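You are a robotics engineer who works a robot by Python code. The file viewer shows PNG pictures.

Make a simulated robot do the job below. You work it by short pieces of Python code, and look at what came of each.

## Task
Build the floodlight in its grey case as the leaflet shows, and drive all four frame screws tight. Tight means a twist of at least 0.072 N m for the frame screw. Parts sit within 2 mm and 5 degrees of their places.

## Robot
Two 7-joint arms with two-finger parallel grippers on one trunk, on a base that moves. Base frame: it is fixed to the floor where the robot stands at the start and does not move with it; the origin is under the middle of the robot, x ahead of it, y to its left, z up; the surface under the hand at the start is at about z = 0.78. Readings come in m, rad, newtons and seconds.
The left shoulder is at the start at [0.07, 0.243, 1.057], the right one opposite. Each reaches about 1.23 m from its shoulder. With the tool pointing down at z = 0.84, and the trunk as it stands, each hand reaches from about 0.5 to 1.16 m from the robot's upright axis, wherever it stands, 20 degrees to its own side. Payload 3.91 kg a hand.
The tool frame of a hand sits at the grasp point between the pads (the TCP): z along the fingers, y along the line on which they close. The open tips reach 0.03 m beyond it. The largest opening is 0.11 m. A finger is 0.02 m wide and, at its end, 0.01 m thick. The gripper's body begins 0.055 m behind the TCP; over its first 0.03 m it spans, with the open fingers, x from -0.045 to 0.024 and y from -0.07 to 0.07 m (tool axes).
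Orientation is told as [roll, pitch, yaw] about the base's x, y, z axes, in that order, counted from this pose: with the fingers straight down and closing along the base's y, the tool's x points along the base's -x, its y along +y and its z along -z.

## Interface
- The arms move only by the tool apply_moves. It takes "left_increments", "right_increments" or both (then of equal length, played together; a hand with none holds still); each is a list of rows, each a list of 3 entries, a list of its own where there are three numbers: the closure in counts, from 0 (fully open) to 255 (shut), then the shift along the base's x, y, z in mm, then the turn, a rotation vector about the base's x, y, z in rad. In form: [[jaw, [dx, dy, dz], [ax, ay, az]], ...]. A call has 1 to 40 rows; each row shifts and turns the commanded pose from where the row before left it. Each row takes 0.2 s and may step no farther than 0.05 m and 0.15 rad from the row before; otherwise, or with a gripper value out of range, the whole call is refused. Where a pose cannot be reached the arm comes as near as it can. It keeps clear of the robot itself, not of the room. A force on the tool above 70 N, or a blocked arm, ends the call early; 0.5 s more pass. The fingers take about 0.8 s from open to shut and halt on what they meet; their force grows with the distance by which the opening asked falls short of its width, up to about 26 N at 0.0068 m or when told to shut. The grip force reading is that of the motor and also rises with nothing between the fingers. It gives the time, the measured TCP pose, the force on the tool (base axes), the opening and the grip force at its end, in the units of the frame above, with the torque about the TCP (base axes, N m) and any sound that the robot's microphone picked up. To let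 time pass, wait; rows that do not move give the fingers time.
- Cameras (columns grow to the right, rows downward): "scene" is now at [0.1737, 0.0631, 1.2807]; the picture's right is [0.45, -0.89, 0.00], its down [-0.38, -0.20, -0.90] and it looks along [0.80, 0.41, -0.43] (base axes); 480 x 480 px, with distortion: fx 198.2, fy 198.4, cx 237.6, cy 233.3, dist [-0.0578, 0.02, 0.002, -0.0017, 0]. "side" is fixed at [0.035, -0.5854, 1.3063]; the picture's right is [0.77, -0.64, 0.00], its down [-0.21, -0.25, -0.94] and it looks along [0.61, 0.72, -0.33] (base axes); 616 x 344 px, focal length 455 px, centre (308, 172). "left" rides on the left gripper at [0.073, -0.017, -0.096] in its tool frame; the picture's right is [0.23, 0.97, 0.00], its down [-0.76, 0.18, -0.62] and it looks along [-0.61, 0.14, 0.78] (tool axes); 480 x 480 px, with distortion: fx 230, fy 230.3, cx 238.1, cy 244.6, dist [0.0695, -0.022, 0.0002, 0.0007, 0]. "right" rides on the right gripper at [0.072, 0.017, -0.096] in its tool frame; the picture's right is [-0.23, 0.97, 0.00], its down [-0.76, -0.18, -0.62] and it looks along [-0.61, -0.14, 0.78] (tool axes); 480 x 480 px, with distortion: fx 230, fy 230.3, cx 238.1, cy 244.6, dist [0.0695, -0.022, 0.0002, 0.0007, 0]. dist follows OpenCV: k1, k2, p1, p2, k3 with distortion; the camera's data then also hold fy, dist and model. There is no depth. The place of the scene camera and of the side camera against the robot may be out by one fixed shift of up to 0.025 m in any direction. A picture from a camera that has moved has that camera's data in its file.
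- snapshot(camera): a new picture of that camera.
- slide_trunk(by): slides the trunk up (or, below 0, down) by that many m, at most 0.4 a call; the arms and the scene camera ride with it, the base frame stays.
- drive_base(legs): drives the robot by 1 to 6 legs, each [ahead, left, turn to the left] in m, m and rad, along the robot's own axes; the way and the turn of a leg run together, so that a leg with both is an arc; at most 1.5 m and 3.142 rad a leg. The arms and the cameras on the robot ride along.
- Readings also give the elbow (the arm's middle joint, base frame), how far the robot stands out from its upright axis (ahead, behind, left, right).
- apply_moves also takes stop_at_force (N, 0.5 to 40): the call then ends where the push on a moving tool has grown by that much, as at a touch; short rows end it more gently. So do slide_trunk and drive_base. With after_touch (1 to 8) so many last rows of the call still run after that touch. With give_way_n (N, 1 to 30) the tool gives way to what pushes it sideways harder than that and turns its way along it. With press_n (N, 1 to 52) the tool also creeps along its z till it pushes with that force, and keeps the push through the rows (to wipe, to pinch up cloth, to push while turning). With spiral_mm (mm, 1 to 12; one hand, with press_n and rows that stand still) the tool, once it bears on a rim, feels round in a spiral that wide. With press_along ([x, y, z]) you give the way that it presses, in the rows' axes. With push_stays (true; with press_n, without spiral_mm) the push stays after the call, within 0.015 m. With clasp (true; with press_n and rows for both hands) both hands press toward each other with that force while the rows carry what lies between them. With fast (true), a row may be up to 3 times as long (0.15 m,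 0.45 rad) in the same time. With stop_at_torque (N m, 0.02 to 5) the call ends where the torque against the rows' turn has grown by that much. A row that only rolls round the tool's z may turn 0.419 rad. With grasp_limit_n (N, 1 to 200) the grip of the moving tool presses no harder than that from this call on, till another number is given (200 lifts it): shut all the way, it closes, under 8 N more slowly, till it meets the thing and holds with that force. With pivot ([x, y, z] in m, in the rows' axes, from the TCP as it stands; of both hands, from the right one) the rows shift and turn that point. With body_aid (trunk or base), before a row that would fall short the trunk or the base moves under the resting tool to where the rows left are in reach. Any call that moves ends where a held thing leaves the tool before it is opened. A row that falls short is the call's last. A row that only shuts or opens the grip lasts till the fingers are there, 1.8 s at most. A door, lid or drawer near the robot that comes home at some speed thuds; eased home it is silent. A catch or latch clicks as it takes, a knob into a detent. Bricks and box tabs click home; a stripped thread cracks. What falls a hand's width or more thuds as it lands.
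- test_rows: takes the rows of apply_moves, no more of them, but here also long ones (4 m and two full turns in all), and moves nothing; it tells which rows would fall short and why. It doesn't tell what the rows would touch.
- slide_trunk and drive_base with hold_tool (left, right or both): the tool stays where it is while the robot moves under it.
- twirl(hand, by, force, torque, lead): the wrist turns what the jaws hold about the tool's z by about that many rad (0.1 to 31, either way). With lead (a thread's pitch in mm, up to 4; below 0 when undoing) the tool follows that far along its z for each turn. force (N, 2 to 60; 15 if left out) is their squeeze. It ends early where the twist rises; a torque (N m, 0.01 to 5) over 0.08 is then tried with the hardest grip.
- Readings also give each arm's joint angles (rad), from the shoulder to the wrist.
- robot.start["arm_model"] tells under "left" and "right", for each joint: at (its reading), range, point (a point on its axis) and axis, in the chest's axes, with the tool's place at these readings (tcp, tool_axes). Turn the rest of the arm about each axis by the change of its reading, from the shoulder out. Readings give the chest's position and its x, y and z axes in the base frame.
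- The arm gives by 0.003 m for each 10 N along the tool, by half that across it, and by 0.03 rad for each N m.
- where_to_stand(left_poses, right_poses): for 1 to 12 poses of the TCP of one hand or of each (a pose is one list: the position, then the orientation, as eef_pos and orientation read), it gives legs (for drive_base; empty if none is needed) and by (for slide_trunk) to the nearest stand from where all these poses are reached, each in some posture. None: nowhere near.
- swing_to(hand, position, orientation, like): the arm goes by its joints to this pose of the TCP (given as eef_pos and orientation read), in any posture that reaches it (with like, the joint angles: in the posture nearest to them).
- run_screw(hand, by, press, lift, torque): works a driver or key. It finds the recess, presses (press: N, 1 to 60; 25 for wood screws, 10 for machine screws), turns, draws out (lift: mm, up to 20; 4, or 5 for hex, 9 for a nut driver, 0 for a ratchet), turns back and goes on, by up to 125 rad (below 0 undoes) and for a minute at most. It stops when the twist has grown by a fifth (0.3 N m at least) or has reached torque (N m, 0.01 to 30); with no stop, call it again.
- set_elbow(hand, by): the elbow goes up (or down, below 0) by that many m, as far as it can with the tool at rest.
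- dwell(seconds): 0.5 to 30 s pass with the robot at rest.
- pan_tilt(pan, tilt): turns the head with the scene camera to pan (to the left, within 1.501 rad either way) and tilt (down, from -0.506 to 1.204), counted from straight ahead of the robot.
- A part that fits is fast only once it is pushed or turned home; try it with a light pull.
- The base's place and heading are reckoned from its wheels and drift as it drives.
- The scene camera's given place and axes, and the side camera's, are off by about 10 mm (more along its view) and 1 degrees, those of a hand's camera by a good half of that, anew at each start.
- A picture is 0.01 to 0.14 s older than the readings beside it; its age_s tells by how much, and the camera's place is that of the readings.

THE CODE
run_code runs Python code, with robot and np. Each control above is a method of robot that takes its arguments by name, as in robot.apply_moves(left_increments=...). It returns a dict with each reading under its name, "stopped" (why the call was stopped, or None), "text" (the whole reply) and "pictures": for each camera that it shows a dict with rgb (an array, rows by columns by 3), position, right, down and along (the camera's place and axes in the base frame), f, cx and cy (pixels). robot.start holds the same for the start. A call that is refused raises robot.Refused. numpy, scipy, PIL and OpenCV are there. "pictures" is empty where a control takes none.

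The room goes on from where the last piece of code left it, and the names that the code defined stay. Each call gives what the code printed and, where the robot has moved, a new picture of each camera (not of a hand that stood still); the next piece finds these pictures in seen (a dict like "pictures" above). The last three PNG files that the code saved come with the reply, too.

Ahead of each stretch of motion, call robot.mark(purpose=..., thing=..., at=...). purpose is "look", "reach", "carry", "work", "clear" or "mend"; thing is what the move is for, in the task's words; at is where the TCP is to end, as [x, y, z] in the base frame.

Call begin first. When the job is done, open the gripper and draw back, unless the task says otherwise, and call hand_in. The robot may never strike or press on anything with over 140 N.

Request:
begin()

```text
The code runs in /workdir/runs/start0.
time: 0.0
left_eef_pos: [0.4114, 0.5976, 1.0564]
left_orientation: [-0.001, 0.002, -0.002]
left_ft_force: [-0.4, 0.1, 0.6]
left_ft_torque: [-0.03, -0.03, 0.0]
left_width: 0.1099
left_grasp_force: 0.1
left_joint angles: [-1.14, 1.356, 1.656, 2.239, 1.824, -2.018, 0.506]
left_elbow: [-0.004, 0.7812, 1.0258]
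right_eef_pos: [0.755, 0.0147, 1.1271]
right_orientation: [-0.001, 0.0, 0.001]
right_ft_force: [0.3, -0.3, 0.1]
right_ft_torque: [0.0, 0.01, 0.01]
right_width: 0.11
right_grasp_force: 0.1
right_joint angles: [1.649, 0.382, -1.161, 1.625, -1.471, 1.998, -1.862]
right_elbow: [0.5811, -0.4164, 1.1102]
trunk travel left (down, up): [-0.502, 0.438]
robot x, y, heading: [0.0003, -0.0035, 0.004]
stands out: [0.812, 0.27, 0.863, 0.5]
chest position: [0.007, 0.0035, 1.0565]
chest axes: [[1.0, 0.0, -0.0071], [0.0, 1.0, -0.0039], [0.0071, 0.0039, 1.0]]
head pan, tilt: [0.469, 0.438]
at 0 s; pictures: scene, right, left, side
```

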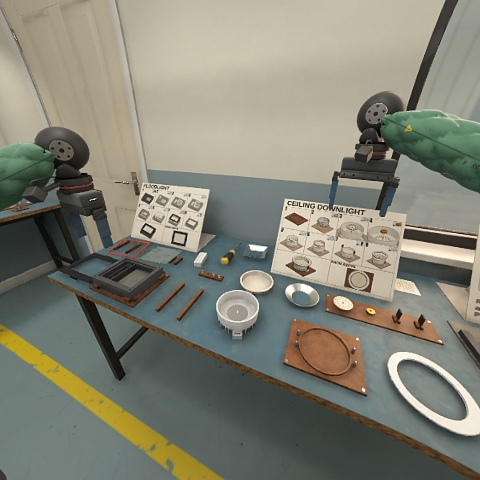

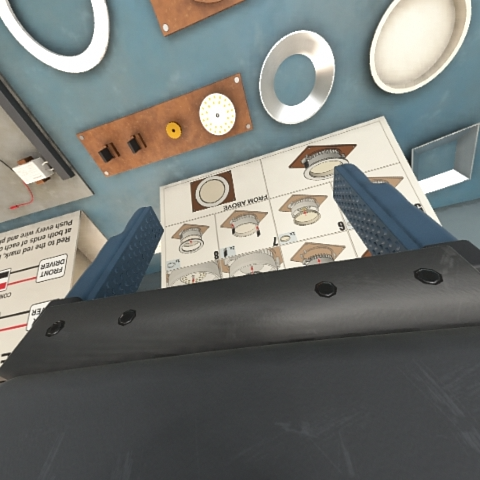

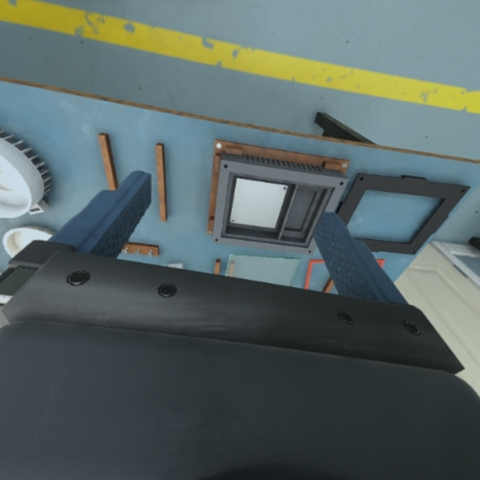

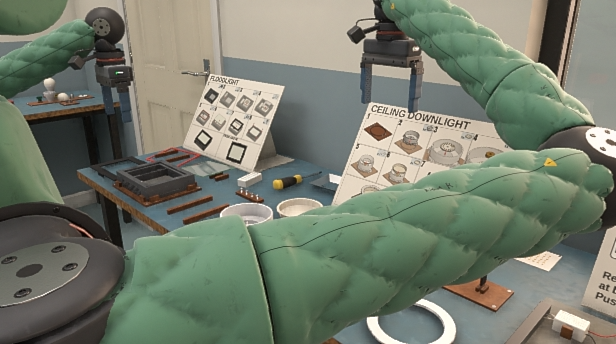

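```python
from PIL import Image
import cv2, json
print(robot.start.keys())
for k,v in robot.start.items():
    if k not in('pictures','text'): print(k, v)
P=robot.start['pictures']
for k,v in P.items():
    print(k,{a:b for a,b in v.items() if a!='rgb'})
def crop(p,box,s,name):
    im=Image.fromarray(p['rgb'] if isinstance(p,dict) else p).crop(box)
    im=im.resize((int(im.width*s),int(im.height*s)),Image.BICUBIC); im.save(name)
crop(P['scene'],(40,170,280,340),5,'a.png')
crop(P['side'],(70,60,340,240),5,'b.png')
crop(P['left'],(80,100,480,330),3,'c.png')
```

```text
dict_keys(['stopped', 'text', 'time', 'left_eef_pos', 'left_orientation', 'left_ft_force', 'left_ft_torque', 'left_width', 'left_grasp_force', 'left_joint angles', 'left_elbow', 'right_eef_pos', 'right_orientation', 'right_ft_force', 'right_ft_torque', 'right_width', 'right_grasp_force', 'right_joint angles', 'right_elbow', 'trunk travel left (down, up)', 'robot x, y, heading', 'stands out', 'chest position', 'chest axes', 'head pan, tilt', 'pictures', 'arm_model'])
stopped None
time 0.0
left_eef_pos [0.4114, 0.5976, 1.0564]
left_orientation [-0.001, 0.002, -0.002]
left_ft_force [-0.4, 0.1, 0.6]
left_ft_torque [-0.03, -0.03, 0.0]
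left_width 0.1099
left_grasp_force 0.1
left_joint angles [-1.14, 1.356, 1.656, 2.239, 1.824, -2.018, 0.506]
left_elbow [-0.004, 0.7812, 1.0258]
right_eef_pos [0.755, 0.0147, 1.1271]
right_orientation [-0.001, 0.0, 0.001]
right_ft_force [0.3, -0.3, 0.1]
right_ft_torque [0.0, 0.01, 0.01]
right_width 0.11
right_grasp_force 0.1
right_joint angles [1.649, 0.382, -1.161, 1.625, -1.471, 1.998, -1.862]
right_elbow [0.5811, -0.4164, 1.1102]
trunk travel left (down, up) [-0.502, 0.438]
robot x, y, heading [0.0003, -0.0035, 0.004]
stands out [0.812, 0.27, 0.863, 0.5]
chest position [0.007, 0.0035, 1.0565]
chest axes [[1.0, 0.0, -0.0071], [0.0, 1.0, -0.0039], [0.0071, 0.0039, 1.0]]
head pan, tilt [0.469, 0.438]
arm_model {'left': {'at': [-1.13935, 1.35595, 1.65649, 2.23873, 1.82352, -2.01778, 0.50597], 'range': [[-1.15192, 2.96706], [-0.40143, 2.56563], [-2.56563, 2.56563], [0.03491, 2.51327], [-2.86234, 2.86234], [-2.00713, 2.00713], [-3.00197, 3.00197]], 'point': [[0.0625, 0.1518, 0.0018], [0.0624, 0.2384, 0.0021], [0.0311, 0.397, -0.012], [-0.0106, 0.7748, -0.0266], [0.1283, 0.7378, 0.0525], [0.3941, 0.5884, 0.2017], [0.3948, 0.5887, 0.1467]], 'axis': [[0.0, -1.0, -0.0039], [0.4247, 0.0035, -0.9053], [0.193, -0.9774, 0.0867], [0.4988, 0.0216, -0.8664], [-0.7829, 0.4401, -0.4397], [-0.4848, -0.8745, -0.0123], [-0.0132, -0.0067, 0.9999]], 'slides': [False, False, False, False, False, False, False], 'tcp': [0.3966, 0.5897, 0.0118], 'tool_axes': [[-0.9999, 0.0002, -0.0132], [0.0001, 1.0, 0.0067], [0.0132, 0.0067, -0.9999]]}, 'right': {'at': [1.64899, 0.38275, -1.16134, 1.62577, -1.47096, 1.99893, -1.86279], 'range': [[-1.15192, 2.96706], [-0.40143, 2.56563], [-2.56563, 2.56563], [0.03491, 2.51327], [-2.86234, 2.86234], [-2.00713, 2.00713], [-3.00197, 3.00197]], 'point': [[0.0625, -0.16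, 0.0006], [0.0625, -0.2466, 0.0002], [0.2124, -0.3072, 0.0128], [0.5737, -0.4172, 0.0582], [0.6495, -0.2906, 0.1297], [0.7365, 0.0042, 0.2737], [0.7372, 0.0046, 0.2187]], 'axis': [[0.0, -1.0, -0.0039], [0.0853, 0.0039, -0.9964], [0.9242, -0.3738, 0.0776], [-0.2264, -0.3728, 0.8999], [0.2562, 0.8685, 0.4243], [-0.9576, 0.2879, -0.011], [0.0134, 0.0065, -0.9999]], 'slides': [False, False, False, False, False, False, False], 'tcp': [0.739, 0.0055, 0.0837], 'tool_axes': [[-0.9999, 0.0, -0.0134], [0.0, 1.0, 0.0065], [0.0134, 0.0065, -0.9999]]}}
scene {'position': array([0.1737, 0.0631, 1.2807]), 'right': array([ 4.530e-01, -8.915e-01,  2.000e-04]), 'down': array([-0.3844, -0.1955, -0.9022]), 'along': array([ 0.8044,  0.4086, -0.4312]), 'f': 198.2, 'cx': 237.6, 'cy': 233.3, 'fy': 198.4, 'dist': array([-0.0578,  0.02  ,  0.002 , -0.0017,  0.    ]), 'model': 'radial', 'age_s': 0.024}
right {'position': array([0.6848, 0.031 , 1.2239]), 'right': array([ 2.257e-01,  9.741e-01, -7.000e-04]), 'down': array([ 0.7624, -0.1762,  0.6226]), 'along': array([ 0.6064, -0.1411, -0.7825]), 'f': 230.0, 'cx': 238.1, 'cy': 244.6, 'fy': 230.3, 'dist': array([ 0.0695, -0.022 ,  0.0002,  0.0007,  0.    ]), 'model': 'radial', 'age_s': 0.015}
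left {'position': array([0.3397, 0.5794, 1.1513]), 'right': array([-0.2261,  0.9741, -0.0015]), 'down': array([0.7621, 0.1779, 0.6226]), 'along': array([ 0.6067,  0.1397, -0.7825]), 'f': 230.0, 'cx': 238.1, 'cy': 244.6, 'fy': 230.3, 'dist': array([ 0.0695, -0.022 ,  0.0002,  0.0007,  0.    ]), 'model': 'radial', 'age_s': 0.018}
side {'position': array([ 0.035 , -0.5854,  1.3063]), 'right': array([ 0.7655, -0.6434,  0.    ]), 'down': array([-0.2142, -0.2548, -0.943 ]), 'along': array([ 0.6067,  0.7218, -0.3329]), 'f': 455.2, 'cx': 308.0, 'cy': 172.0, 'age_s': 0.071}
at 0 s; pictures: a.png, b.png, c.png
```

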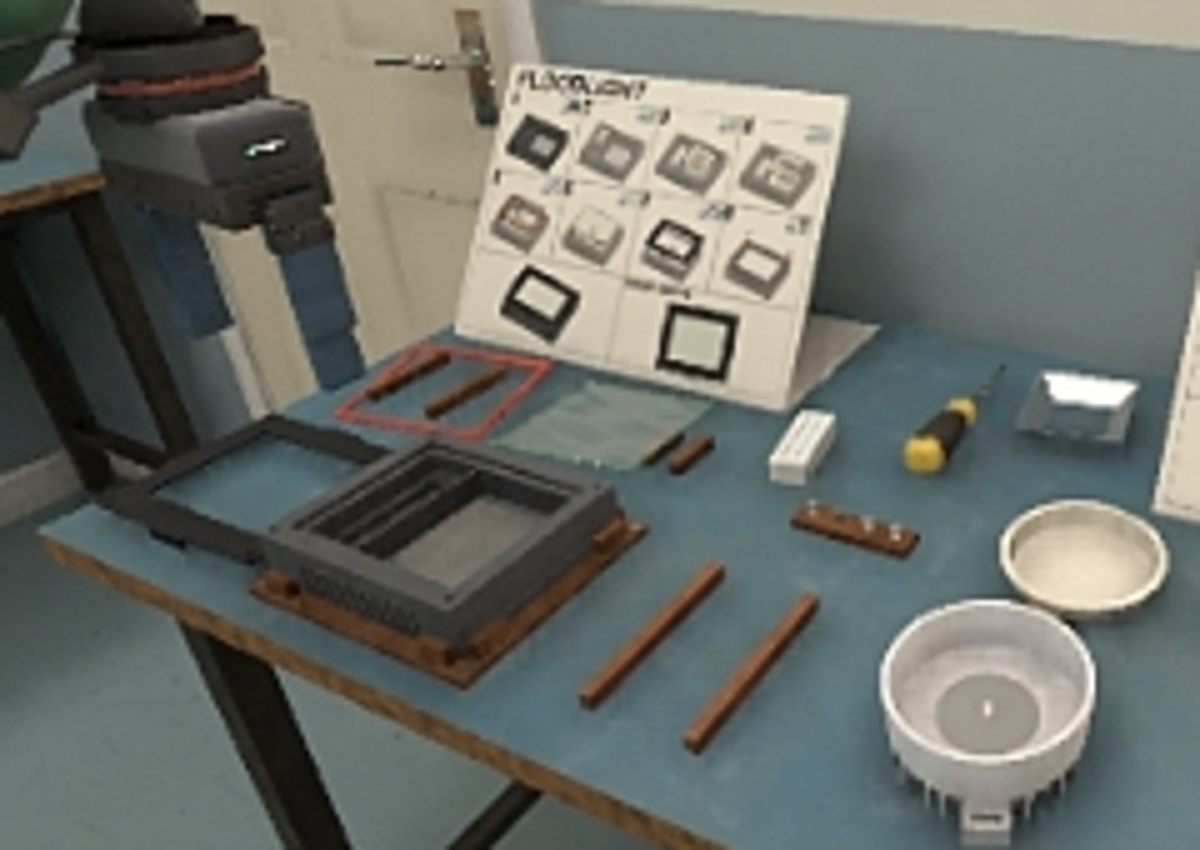

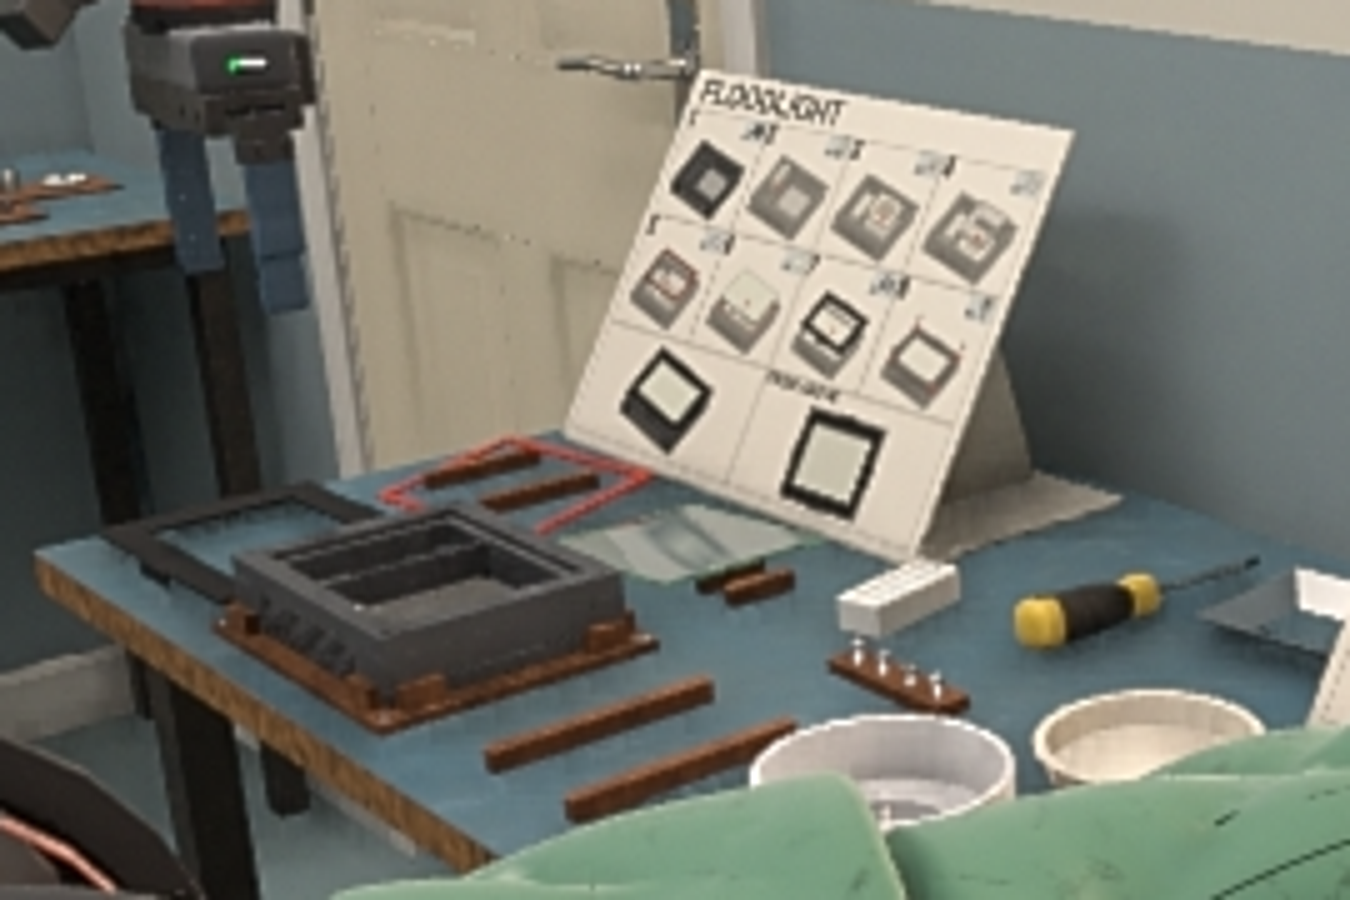

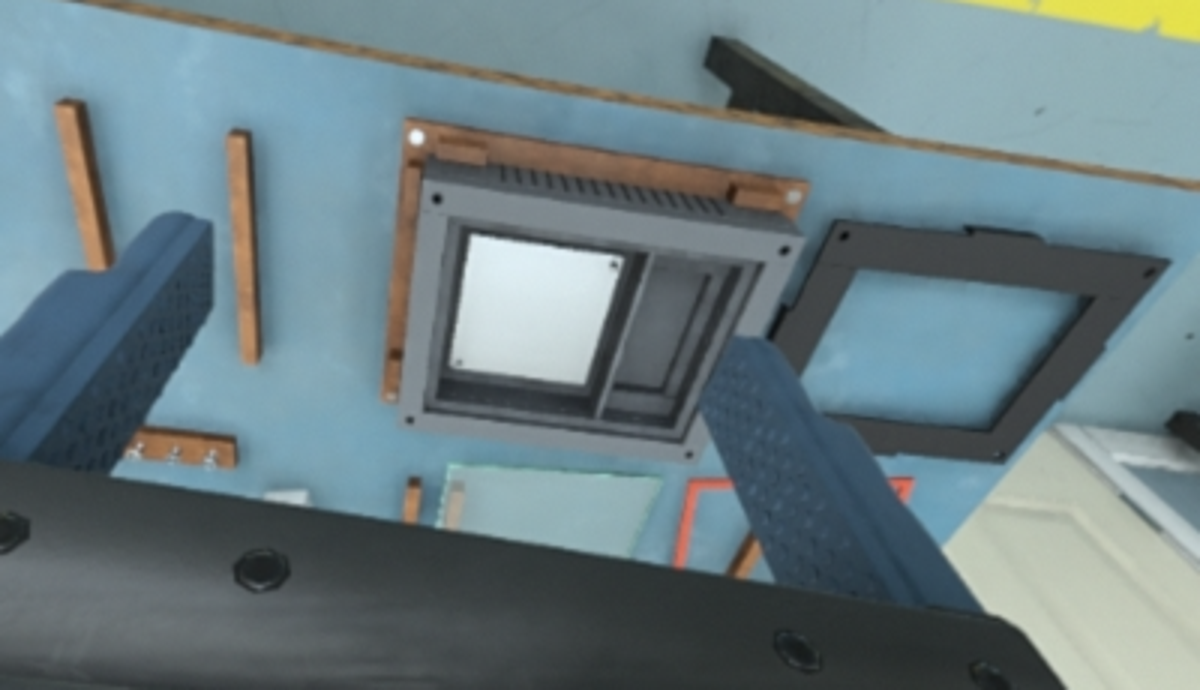

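```python
from scipy.spatial.transform import Rotation as Rot
def K_of(p): return np.array([[p['f'],0,p['cx']],[0,p.get('fy',p['f']),p['cy']],[0,0,1.]])
def Rc(p): return np.array([p['right'],p['down'],p['along']]).T
def ray(p,u,v):
    d=p.get('dist',None)
    x=cv2.undistortPointsIter(np.array([[[u,v]]],float),K_of(p),None if d is None else np.array(d,float),None,None,(cv2.TERM_CRITERIA_COUNT|cv2.TERM_CRITERIA_EPS,50,1e-9))[0,0]
    r=Rc(p)@np.array([x[0],x[1],1.]); return r/np.linalg.norm(r)
def onz(p,u,v,z):
    r=ray(p,u,v); o=np.array(p['position']); return o+r*(z-o[2])/r[2]
def proj(p,X):
    X=np.atleast_2d(np.array(X,float)); Y=(X-np.array(p['position']))@Rc(p)
    d=p.get('dist',None)
    uv,_=cv2.projectPoints(Y,np.zeros(3),np.zeros(3),K_of(p),None if d is None else np.array(d,float))
    return uv[:,0]
def tri(obs):
    A=np.zeros((3,3));b=np.zeros(3)
    for p,u,v in obs:
        r=ray(p,u,v);M=np.eye(3)-np.outer(r,r);A+=M;b+=M@np.array(p['position'])
    X=np.linalg.solve(A,b)
    return X,[np.round(proj(p,X)[0]-[u,v],1) for p,u,v in obs]
def plane_view(p,o,ex,ey,w,h,res,interp=cv2.INTER_CUBIC):
    # image with columns along ex, rows along ey
    W=int(round(w/res));H=int(round(h/res))
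    gx,gy=np.meshgrid(np.arange(W)*res,np.arange(H)*res)
    X=np.array(o)[None]+gx.reshape(-1,1)*np.array(ex)[None]+gy.reshape(-1,1)*np.array(ey)[None]
    Y=(X-np.array(p['position']))@Rc(p)
    x=Y[:,0]/Y[:,2];y=Y[:,1]/Y[:,2]
    d=p.get('dist',None)
    bad=(Y[:,2]<=0.01)|(x*x+y*y>2.6)
    if d is not None:
        r2=x*x+y*y;k=1+d[0]*r2+d[1]*r2*r2+d[4]*r2**3
        x,y=x*k+2*d[2]*x*y+d[3]*(r2+2*x*x),y*k+d[2]*(r2+2*y*y)+2*d[3]*x*y
    u=(x*p['f']+p['cx']);v=(y*p.get('fy',p['f'])+p['cy'])
    u[bad]=-10;v[bad]=-10
    return cv2.remap(np.ascontiguousarray(p['rgb']),u.reshape(H,W).astype('f4'),v.reshape(H,W).astype('f4'),interp)
def ortho(p,x0,x1,y0,y1,z,res=0.0005,name=None,grid=0.05):
    # top view: up=+x, left=+y
    im=plane_view(p,[x1,y1,z],[0,-1,0],[-1,0,0],y1-y0,x1-x0,res).copy()
    if grid:
        for x in np.arange(np.ceil(x0/grid)*grid,x1,grid):
            r=int(round((x1-x)/res)); cv2.line(im,(0,r),(12,r),(255,255,0),1); cv2.putText(im,'%.3f'%x,(14,r+4),0,0.4,(255,255,0),1)
            for y in np.arange(np.ceil(y0/grid)*grid,y1,grid):
                c=int(round((y1-y)/res)); cv2.drawMarker(im,(c,r),(255,255,0),cv2.MARKER_CROSS,5,1)
        for y in np.arange(np.ceil(y0/grid)*grid,y1,grid):
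            c=int(round((y1-y)/res)); cv2.line(im,(c,0),(c,12),(255,255,0),1); cv2.putText(im,'%.3f'%y,(c-18,24),0,0.4,(255,255,0),1)
    if name: Image.fromarray(im).save(name)
    return im
np.set_printoptions(precision=4,suppress=True,linewidth=160)
P0=P
ortho(P['scene'],0.2,1.0,-0.1,1.0,0.78,0.001,'a.png',0.1)
ortho(P['left'],0.2,0.7,0.2,1.0,0.78,0.0007,'b.png',0.1)
crop(P['side'],(0,50,140,150),8,'c.png')
```

```text
at 0 s; pictures: a.png, b.png, c.png
```

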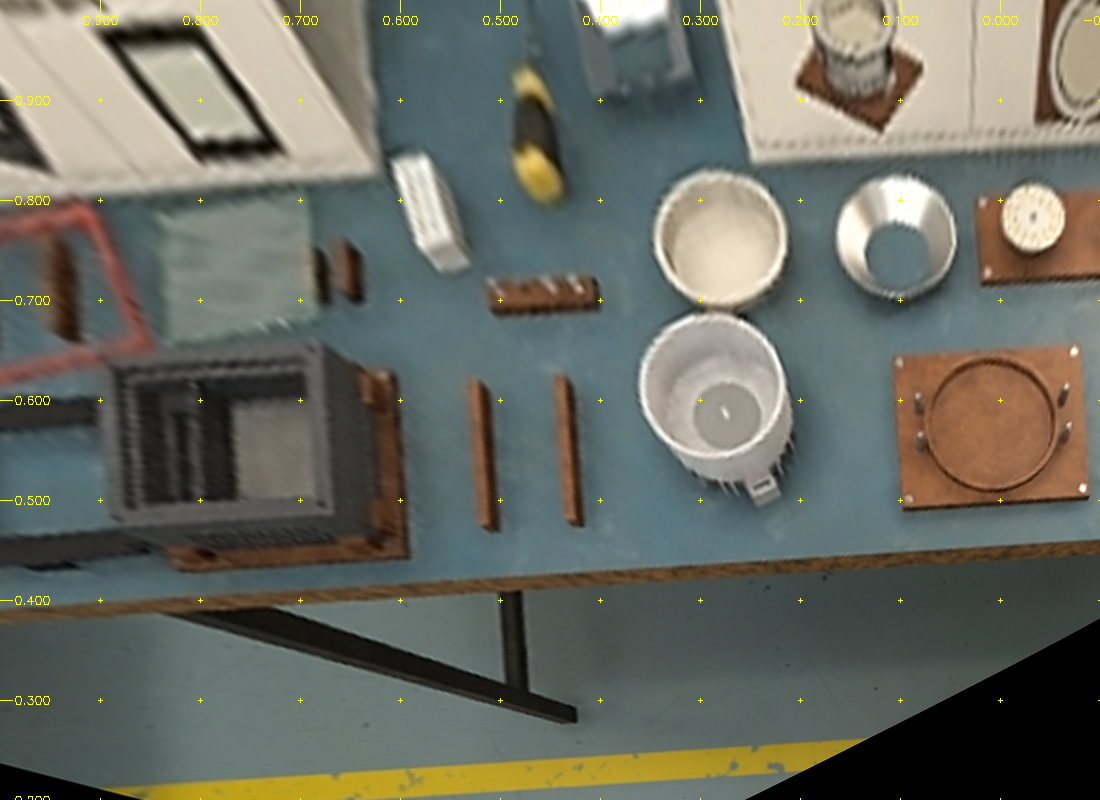

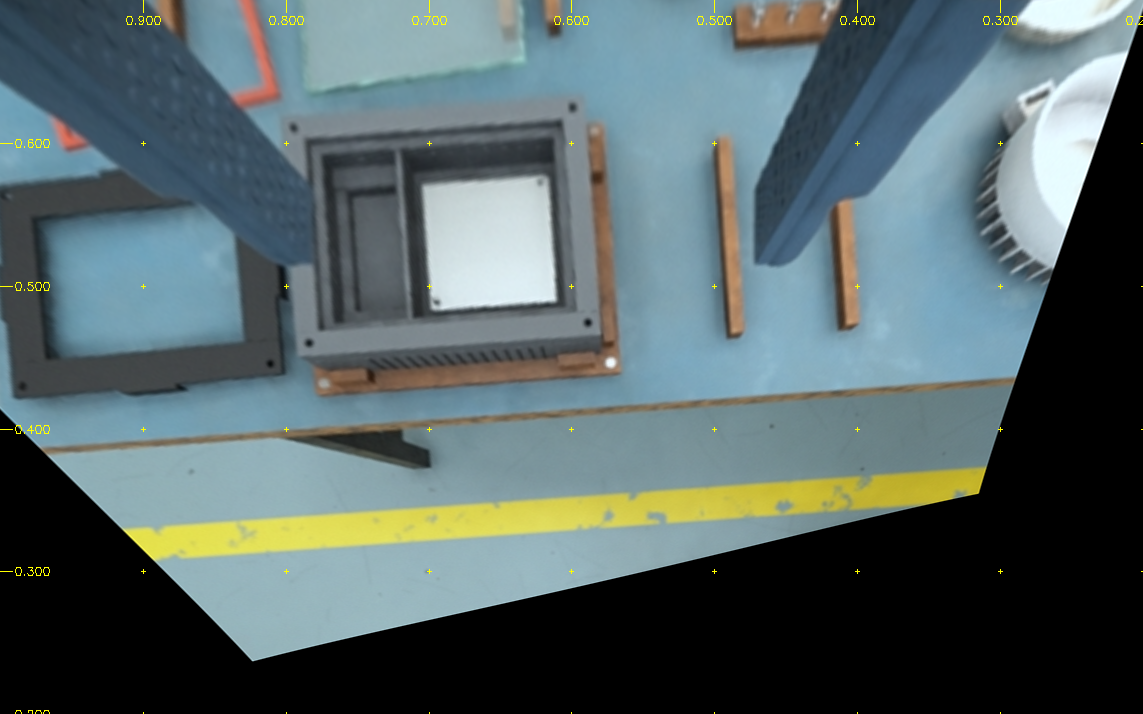

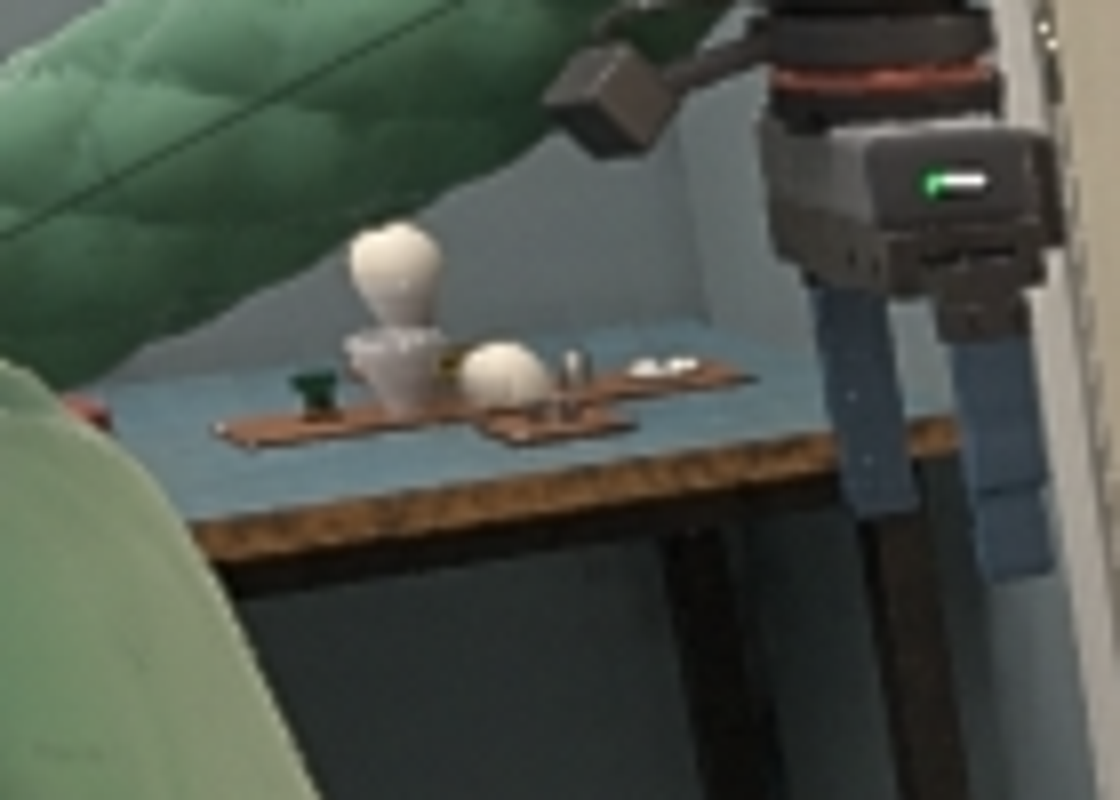

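```python
crop(P['scene'],(320,230,480,400),6,'a.png')
crop(P['side'],(430,200,616,344),6,'b.png')
crop(P['right'],(0,0,480,340),2.5,'c.png')
```

```text
at 0 s; pictures: a.png, b.png, c.png
```

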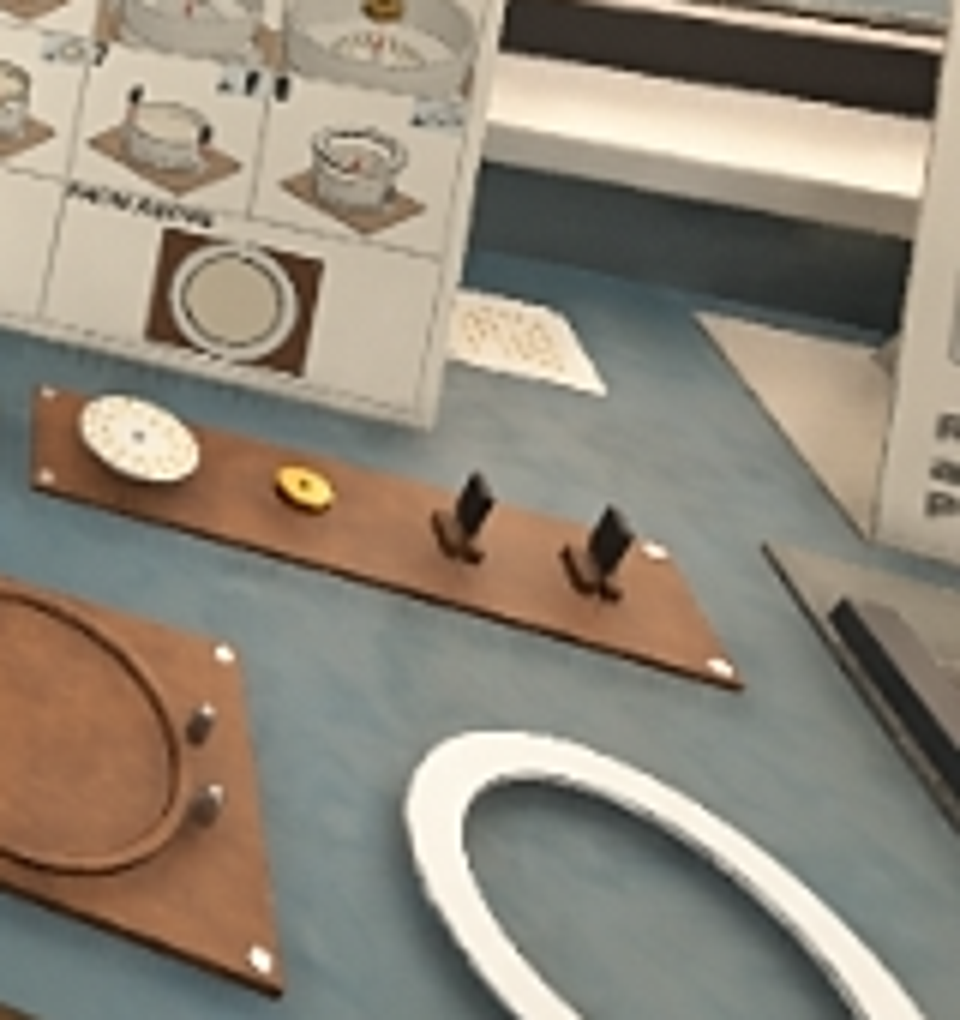

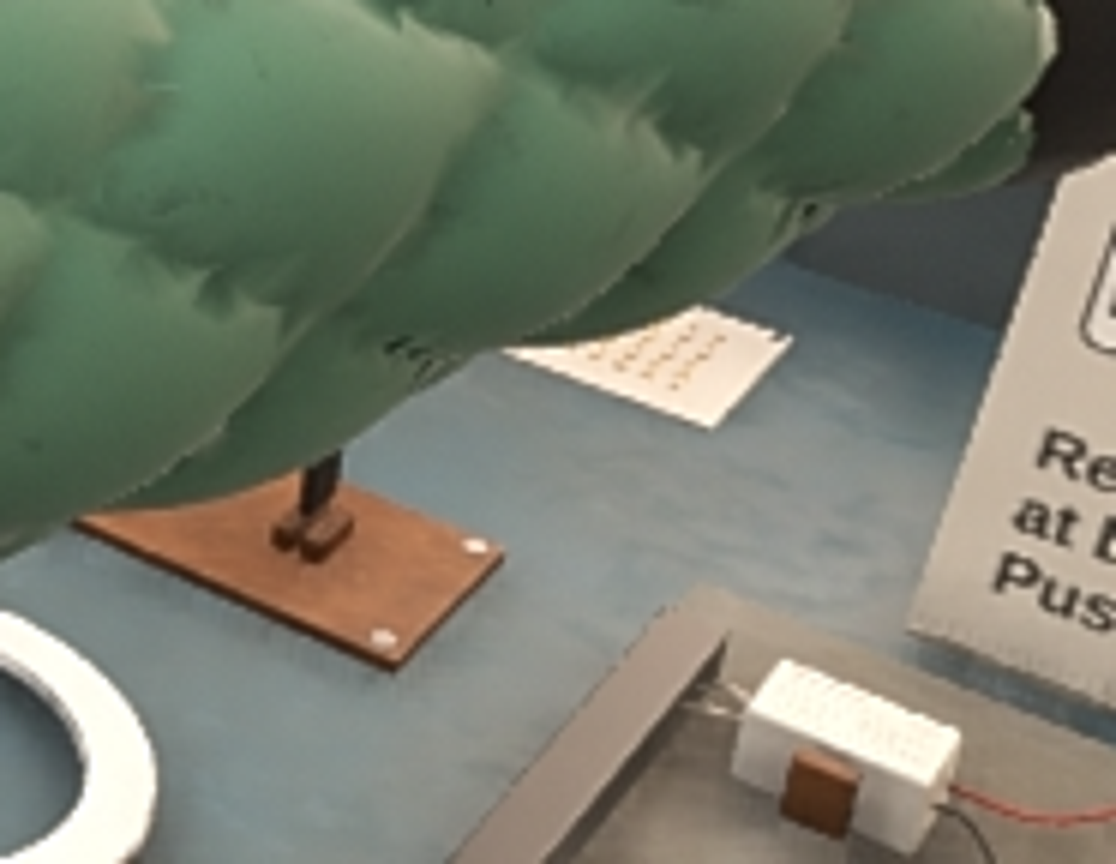

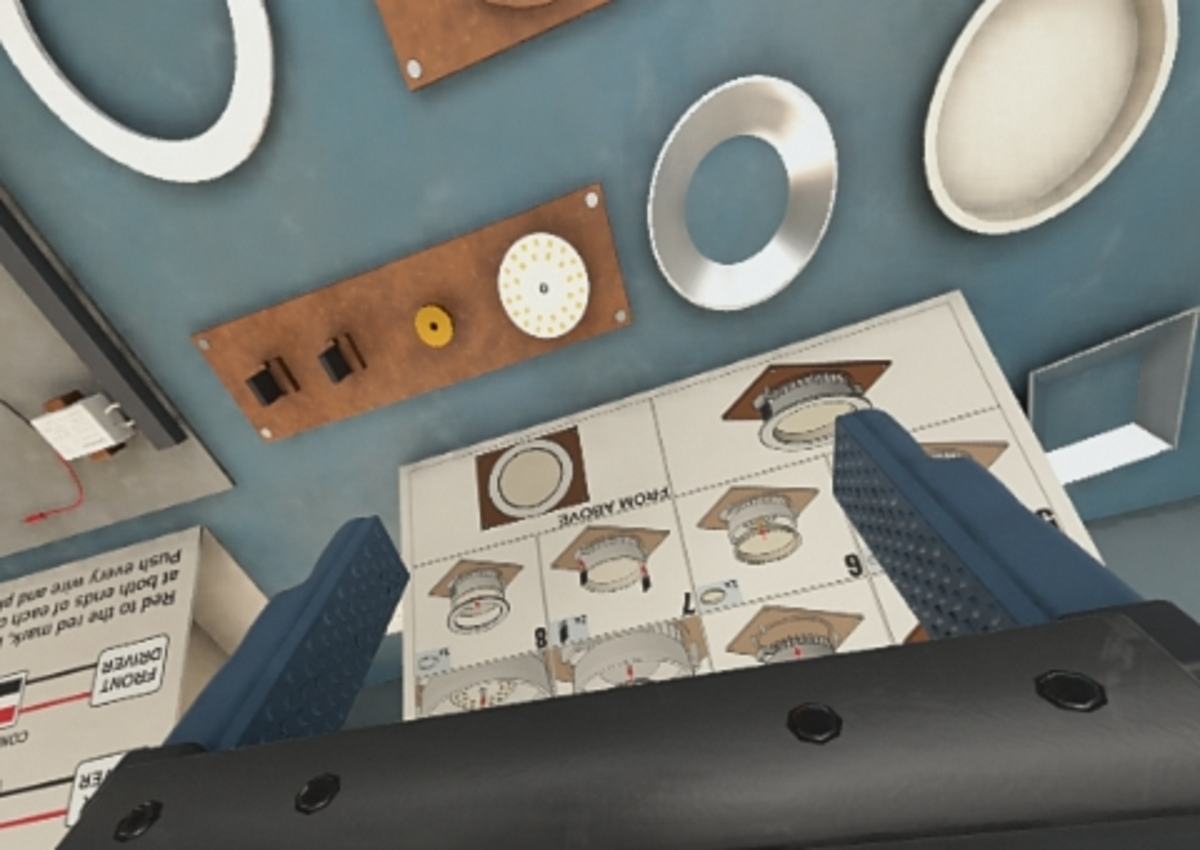

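```python
S,D,L=P0['scene'],P0['side'],P0['left']
def sc(u,v): return (S,40+(u+.5)/5-.5,170+(v+.5)/5-.5)
def sd(u,v): return (D,70+(u+.5)/5-.5,60+(v+.5)/5-.5)
def lf(u,v): return (L,80+(u+.5)/3-.5,100+(v+.5)/3-.5)
print('leaf TL',tri([sc(515,65),sd(698,70)]))
print('leaf TR',tri([sc(850,97),sd(1075,130)]))
print('leaf BR',tri([sc(785,410),sd(915,560)]))
print('leaf BL',tri([sc(455,333),sd(565,437)]))
print('plate FR',tri([sc(463,682),sd(382,727),lf(404,119)]))
print('plate FL',tri([sc(250,590),sd(213,625),lf(810,183)]))
print('rail',tri([sc(587,697),sd(490,753),lf(240,132)]))
print('rail',tri([sc(692,740),sd(572,797),lf(70,102)]))
print('case FR',tri([sc(452,613),sd(385,640),lf(423,178)]))
print('case BR',tri([sc(613,490),sd(622,570),lf(400,428)]))
print('case FL',tri([sc(266,530),sd(233,555),lf(805,236)]))
print('board',tri([(S,320+605/6,230+392/6),(D,430+710/6,200+428/6)]))
for uv in [(710,428),(793,338),(505,350)]: print(onz(D,430+uv[0]/6,200+uv[1]/6,0.78))
ortho(S,0.6,1.2,-0.5,0.5,0.78,0.001,'a.png',0.1)
ortho(P0['right'],0.6,1.2,-0.5,0.5,0.78,0.001,'b.png',0.1)
ortho(D,0.35,1.1,0.2,1.1,0.78,0.001,'c.png',0.1)
```

```text
leaf TL (array([0.841 , 0.9332, 1.0908]), [array([ 0. , -0.4]), array([-0.1,  0.5])])
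leaf TR (array([0.9191, 0.5843, 1.0784]), [array([ 0.1, -0.9]), array([-0.3,  1.2])])
leaf BR (array([0.7798, 0.5778, 0.8219]), [array([ 0.3, -0.5]), array([-0.5,  0.7])])
leaf BL (array([0.7302, 0.9678, 0.8295]), [array([-0.2,  0.4]), array([ 0.4, -0.4])])
plate FR (array([0.4301, 0.5665, 0.8098]), [array([-0.1, -0.3]), array([0.5, 0.1]), array([ 0.2, -1.2])])
plate FL (array([0.4088, 0.7578, 0.8209]), [array([0.2, 0.3]), array([ 2. , -0.7]), array([ 3.3, -4. ])])
rail (array([0.4574, 0.4914, 0.8091]), [array([-1.2, -0.5]), array([0.1, 1.3]), array([-1.6,  1.3])])
rail (array([0.4655, 0.4148, 0.8061]), [array([-1.5, -1. ]), array([-0.3,  2.3]), array([-2.8,  2.1])])
case FR (array([0.4413, 0.5788, 0.8526]), [array([-0.6, -0.4]), array([0.3, 0.6]), array([-0.7,  0.1])])
case BR (array([0.584 , 0.5893, 0.8527]), [array([-1. , -0.3]), array([-0.7,  2.1]), array([-2. ,  3.5])])
case FL (array([0.4216, 0.7418, 0.867 ]), [array([-0.9,  0.9]), array([ 2.1, -0.9]), array([ 1.7, -2. ])])
board (array([ 0.9248, -0.2824,  0.802 ]), [array([ 0.6, -1.7]), array([-1.4,  2.7])])
[ 0.977  -0.2664  0.78  ]
[ 1.0661 -0.2584  0.78  ]
[ 0.9737 -0.1925  0.78  ]
at 0 s; pictures: a.png, b.png, c.png
```

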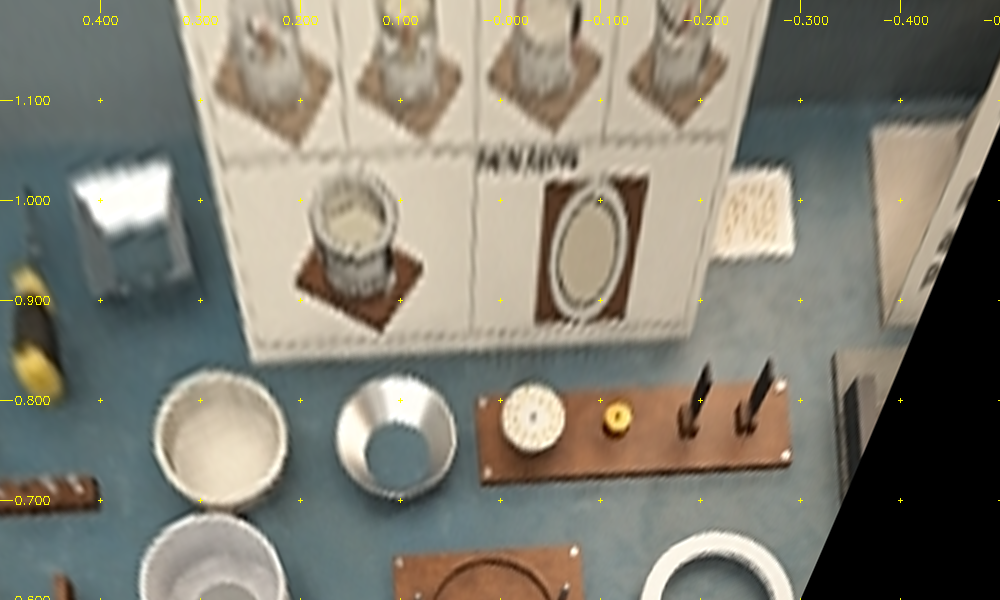

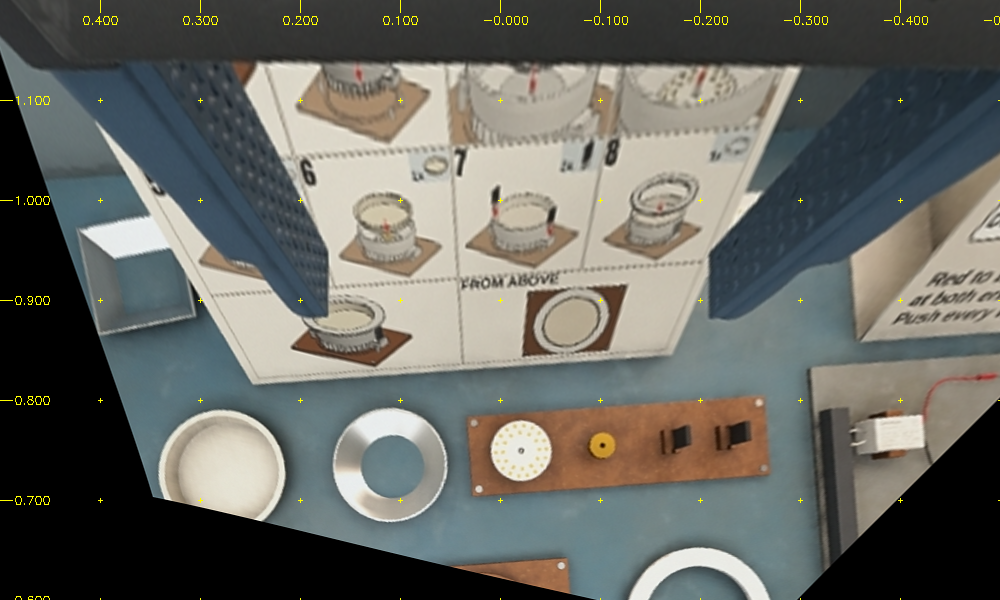

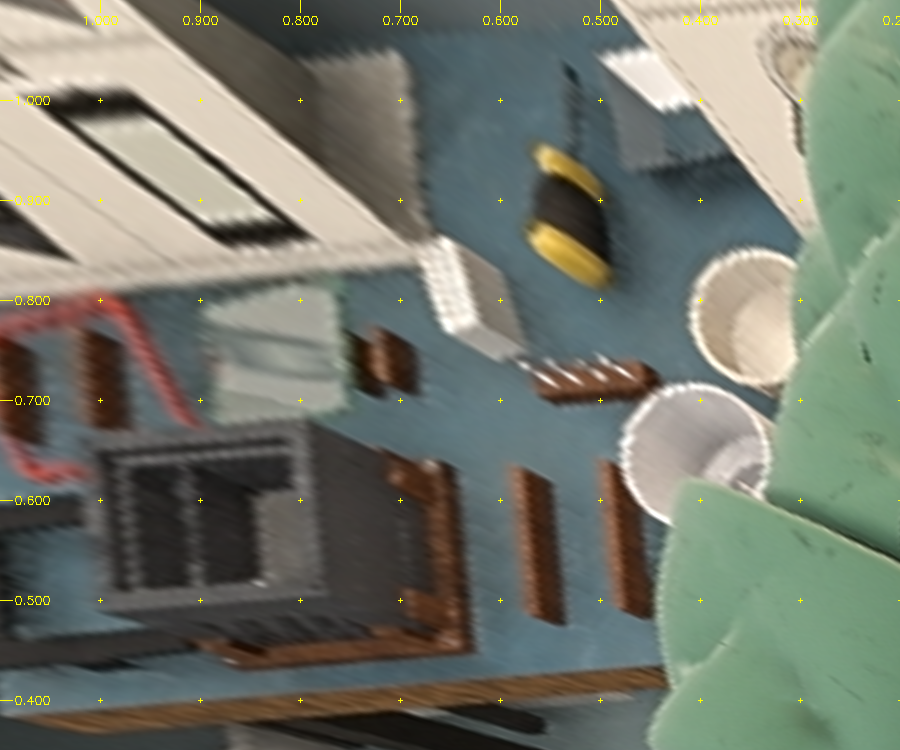

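```python
R0=np.diag([-1.,1,-1])
def Rof(rpy): return Rot.from_euler('xyz',rpy).as_matrix()@R0
def rpy_of(R): return Rot.from_matrix(R@R0.T).as_euler('xyz')
def Rz(a): return Rot.from_rotvec([0,0,a]).as_matrix()
def Ry(a): return Rot.from_rotvec([0,a,0]).as_matrix()
def Rx(a): return Rot.from_rotvec([a,0,0]).as_matrix()
ST={'last':robot.start,'jaw':{'left':0,'right':0}}
LOG=[]
def pose(h,r=None):
    r=r or ST['last']; return np.array(r[h+'_eef_pos'],float),Rof(r[h+'_orientation'])
def jaw_of(w): return int(round(np.clip(255*(1-w/0.11),0,255)))
def show(r=None,hands=('left','right')):
    r=r or ST['last']
    print('t',r.get('time'),'stopped:',r.get('stopped'))
    for h in hands:
        if h+'_eef_pos' in r: print(' ',h,r[h+'_eef_pos'],r[h+'_orientation'],'F',r[h+'_ft_force'],'T',r[h+'_ft_torque'],'w',r[h+'_width'],'g',r[h+'_grasp_force'],'q',r[h+'_joint angles'])
    for k in r:
        if k not in robot.start: print('  ',k,r[k])
def rec(r):
    d=dict(ST['last']); 
    for k in list(d):
        if k not in robot.start: d.pop(k)
    d.update(r); ST['last']=d; LOG.append(d); return d
def path(h,wps,step=0.04,astep=0.12,blend=0.03,n=None,start=None):
    # wps: list of (pos,R or None). returns dense smooth samples
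    p0,Rs=start or pose(h); Ps=[p0];RR=[Rs]
    for p,R in wps:
        Ps.append(np.array(p,float) if p is not None else Ps[-1]); RR.append(RR[-1] if R is None else R)
    seg=[max(np.linalg.norm(Ps[i+1]-Ps[i])/step,Rot.from_matrix(RR[i+1]@RR[i].T).magnitude()/astep,1e-3) for i in range(len(wps))]
    s=np.r_[0,np.cumsum(seg)];Ltot=s[-1]
    from scipy.spatial.transform import Slerp
    sl=Slerp(s,Rot.from_matrix(np.array(RR)));Ps=np.array(Ps)
    lin=lambda t:np.array([np.interp(t,s,Ps[:,k]) for k in range(3)])
    def at(t):
        for i in range(1,len(s)-1):
            b=min(blend/step,seg[i-1]/2,seg[i]/2)
            if b>0 and abs(t-s[i])<b:
                u=(t-s[i]+b)/(2*b); return (1-u)**2*lin(s[i]-b)+2*u*(1-u)*Ps[i]+u*u*lin(s[i]+b)
        return lin(t)
    def prof(n): 
        i=np.arange(n)+.5; return np.minimum(1,np.minimum(i,n-i)/2.0)
    if n is None:
        n=1
        while prof(n).sum()<Ltot: n+=1
    v=prof(n); tt=np.minimum(np.r_[0,np.cumsum(v)]/v.sum()*Ltot,Ltot)
    return [at(t) for t in tt],sl(tt).as_matrix()
def rows_of(h,wps,jaw=None,jaw_from=0.0,**k):
    Pp,RR=path(h,wps,**k); j0=ST['jaw'][h]; j=j0 if jaw is None else jaw; n=len(Pp)-1
    return [[int(j if i>=jaw_from*n else j0),[float(x) for x in (Pp[i+1]-Pp[i])*1000],[float(x) for x in Rot.from_matrix(RR[i+1]@RR[i].T).as_rotvec()]] for i in range(n)]
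def play(h,rows,quiet=False,**k):
    for i in range(0,len(rows),40):
        r=robot.apply_moves(**{h+'_increments':rows[i:i+40]},**k); ST['jaw'][h]=rows[i:i+40][-1][0]; r=rec(r)
        if r['stopped']: break
    if not quiet: show(r,(h,))
    return r
def go(h,wps,jaw=None,jaw_from=0.0,step=0.04,astep=0.12,blend=0.03,**k):
    return play(h,rows_of(h,wps,jaw,jaw_from,step=step,astep=astep,blend=blend),**k)
def test(h,wps):
    p,R=pose(h);rows=[]
    for q,Q in wps:
        Q=R if Q is None else Q
        rows.append([ST['jaw'][h],[float(x) for x in (np.array(q)-p)*1000],[float(x) for x in Rot.from_matrix(Q@R.T).as_rotvec()]]);p,R=np.array(q),Q
    r=robot.test_rows(**{h+'_increments':rows}); print(r['text']); return r
test('left',[([0.56,0.72,1.07],Rof([0,-0.1,0])),([0.69,0.76,1.11],Rof([0,-0.62,0])),([0.72,0.53,0.95],Rof([0,0,0.07])),([0.74,0.53,0.83],None),([0.74,0.53,0.93],None),([0.51,0.72,0.93],None),([0.51,0.72,0.85],None)])
test('right',[([0.80,-0.23,1.13],Rof([0,0,0.8])),([0.96,-0.23,1.1],Rof([0,0,1.6])),([0.96,-0.23,0.82],None)])
```

```text
every row is in reach
right hand would fall short: row 2, 3 (row 2: joint 6, 7 at its end (1 is at the shoulder); short by 0.163 m and 0.803 rad; another posture of the arm reaches the last pose; with body_aid the robot looks for a place from which the rows are in reach)
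at 0 s; pictures: scene, side
```

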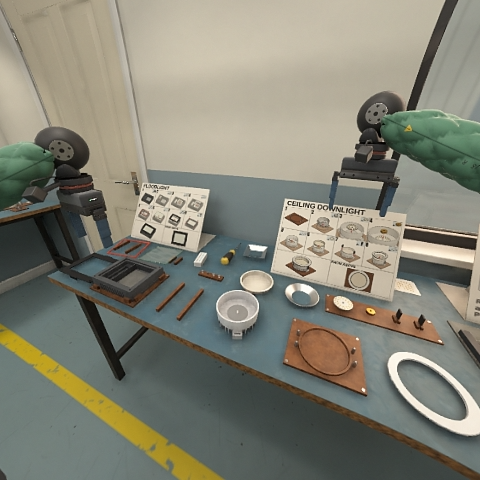

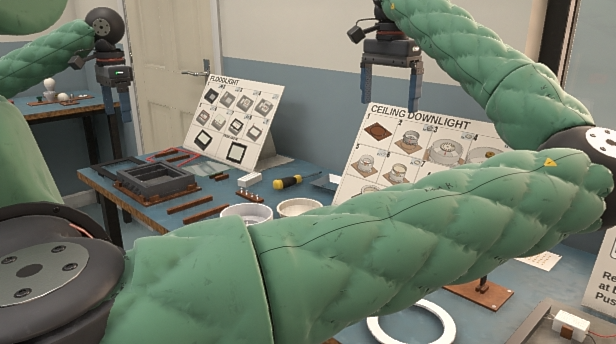

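```python
PIC={'L0':P0['left'],'R0':P0['right']}
PIC['L0']['tcp']=pose('left');PIC['R0']['tcp']=pose('right')
def snap(name,cam):
    r=robot.snapshot(camera=cam); p=r['pictures'][cam]
    if cam in('left','right'): p['tcp']=pose(cam); p['w']=ST['last'][cam+'_width']
    p['cam']=cam; PIC[name]=p; return p
robot.mark(purpose='look',thing='floodlight leaflet',at=[0.69,0.76,1.11])
r=go('left',[([0.56,0.71,1.05],Rof([0,-0.1,0]))])
print(r['text'])
snap('L1','left')
r=go('left',[([0.69,0.76,1.11],Rof([0,-0.62,0]))])
snap('L2','left')
crop(PIC['L1'],(0,0,480,340),3,'a.png');crop(PIC['L2'],(0,0,480,340),3,'b.png')
for k in('L0','L1','L2'):
    p=PIC[k];print(p['tcp'][1].T@(p['position']-p['tcp'][0]),(p['tcp'][1].T@Rc(p)).T.ravel())
```

```text
t 2.6 stopped: None
  left [0.559, 0.7082, 1.0517] [0.001, -0.1, 0.001] F [0.4, 0.6, 0.8] T [0.03, 0.0, 0.03] w 0.1099 g 0.1 q [-0.817, 1.508, 1.232, 1.868, 1.621, -1.876, 0.25]
   left joints allow a turn about the tool's z of [3.142, -2.618]
time: 2.6
left_eef_pos: [0.559, 0.7082, 1.0517]
left_orientation: [0.001, -0.1, 0.001]
left_ft_force: [0.4, 0.6, 0.8]
left_ft_torque: [0.03, 0.0, 0.03]
left_width: 0.1099
left_grasp_force: 0.1
left_joint angles: [-0.817, 1.508, 1.232, 1.868, 1.621, -1.876, 0.25]
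left_elbow: [0.077, 0.7822, 1.046]
right_eef_pos: [0.7552, 0.0146, 1.1272]
right_orientation: [-0.001, 0.002, 0.001]
right_ft_force: [0.0, 0.1, 0.7]
right_ft_torque: [0.01, -0.01, 0.03]
right_width: 0.11
right_grasp_force: 0.0
right_joint angles: [1.649, 0.384, -1.161, 1.627, -1.47, 2.0, -1.862]
right_elbow: [0.5823, -0.411, 1.111]
left joints allow a turn about the tool's z of: [3.142, -2.618]
trunk travel left (down, up): [-0.502, 0.438]
robot x, y, heading: [0.0003, -0.0035, 0.004]
stands out: [0.813, 0.27, 0.862, 0.5]
chest position: [0.0088, 0.0049, 1.0558]
chest axes: [[1.0, -0.0001, -0.0079], [0.0001, 1.0, -0.0042], [0.0079, 0.0042, 1.0]]
head pan, tilt: [0.469, 0.438]
t 4.5 stopped: None
  left [0.6891, 0.7629, 1.1112] [-0.005, -0.62, 0.003] F [0.1, 0.5, 0.4] T [-0.02, -0.01, -0.04] w 0.1099 g 0.2 q [-0.757, 1.587, 1.162, 1.681, 1.548, -1.349, 0.127]
   left joints allow a turn about the tool's z of [3.142, -2.793]
[ 0.0719 -0.0184 -0.0947] [ 0.228   0.9736  0.001  -0.7605  0.1788 -0.6243 -0.608   0.1417  0.7811]
[ 0.0734 -0.0163 -0.0956] [ 0.2268  0.9739  0.0004 -0.7614  0.1775 -0.6236 -0.6074  0.1411  0.7818]
[ 0.0724 -0.0187 -0.0941] [ 0.2275  0.9738  0.0002 -0.7605  0.1778 -0.6246 -0.6082  0.1419  0.781 ]
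at 4 s; pictures: scene, left, side, a.png, b.png
```

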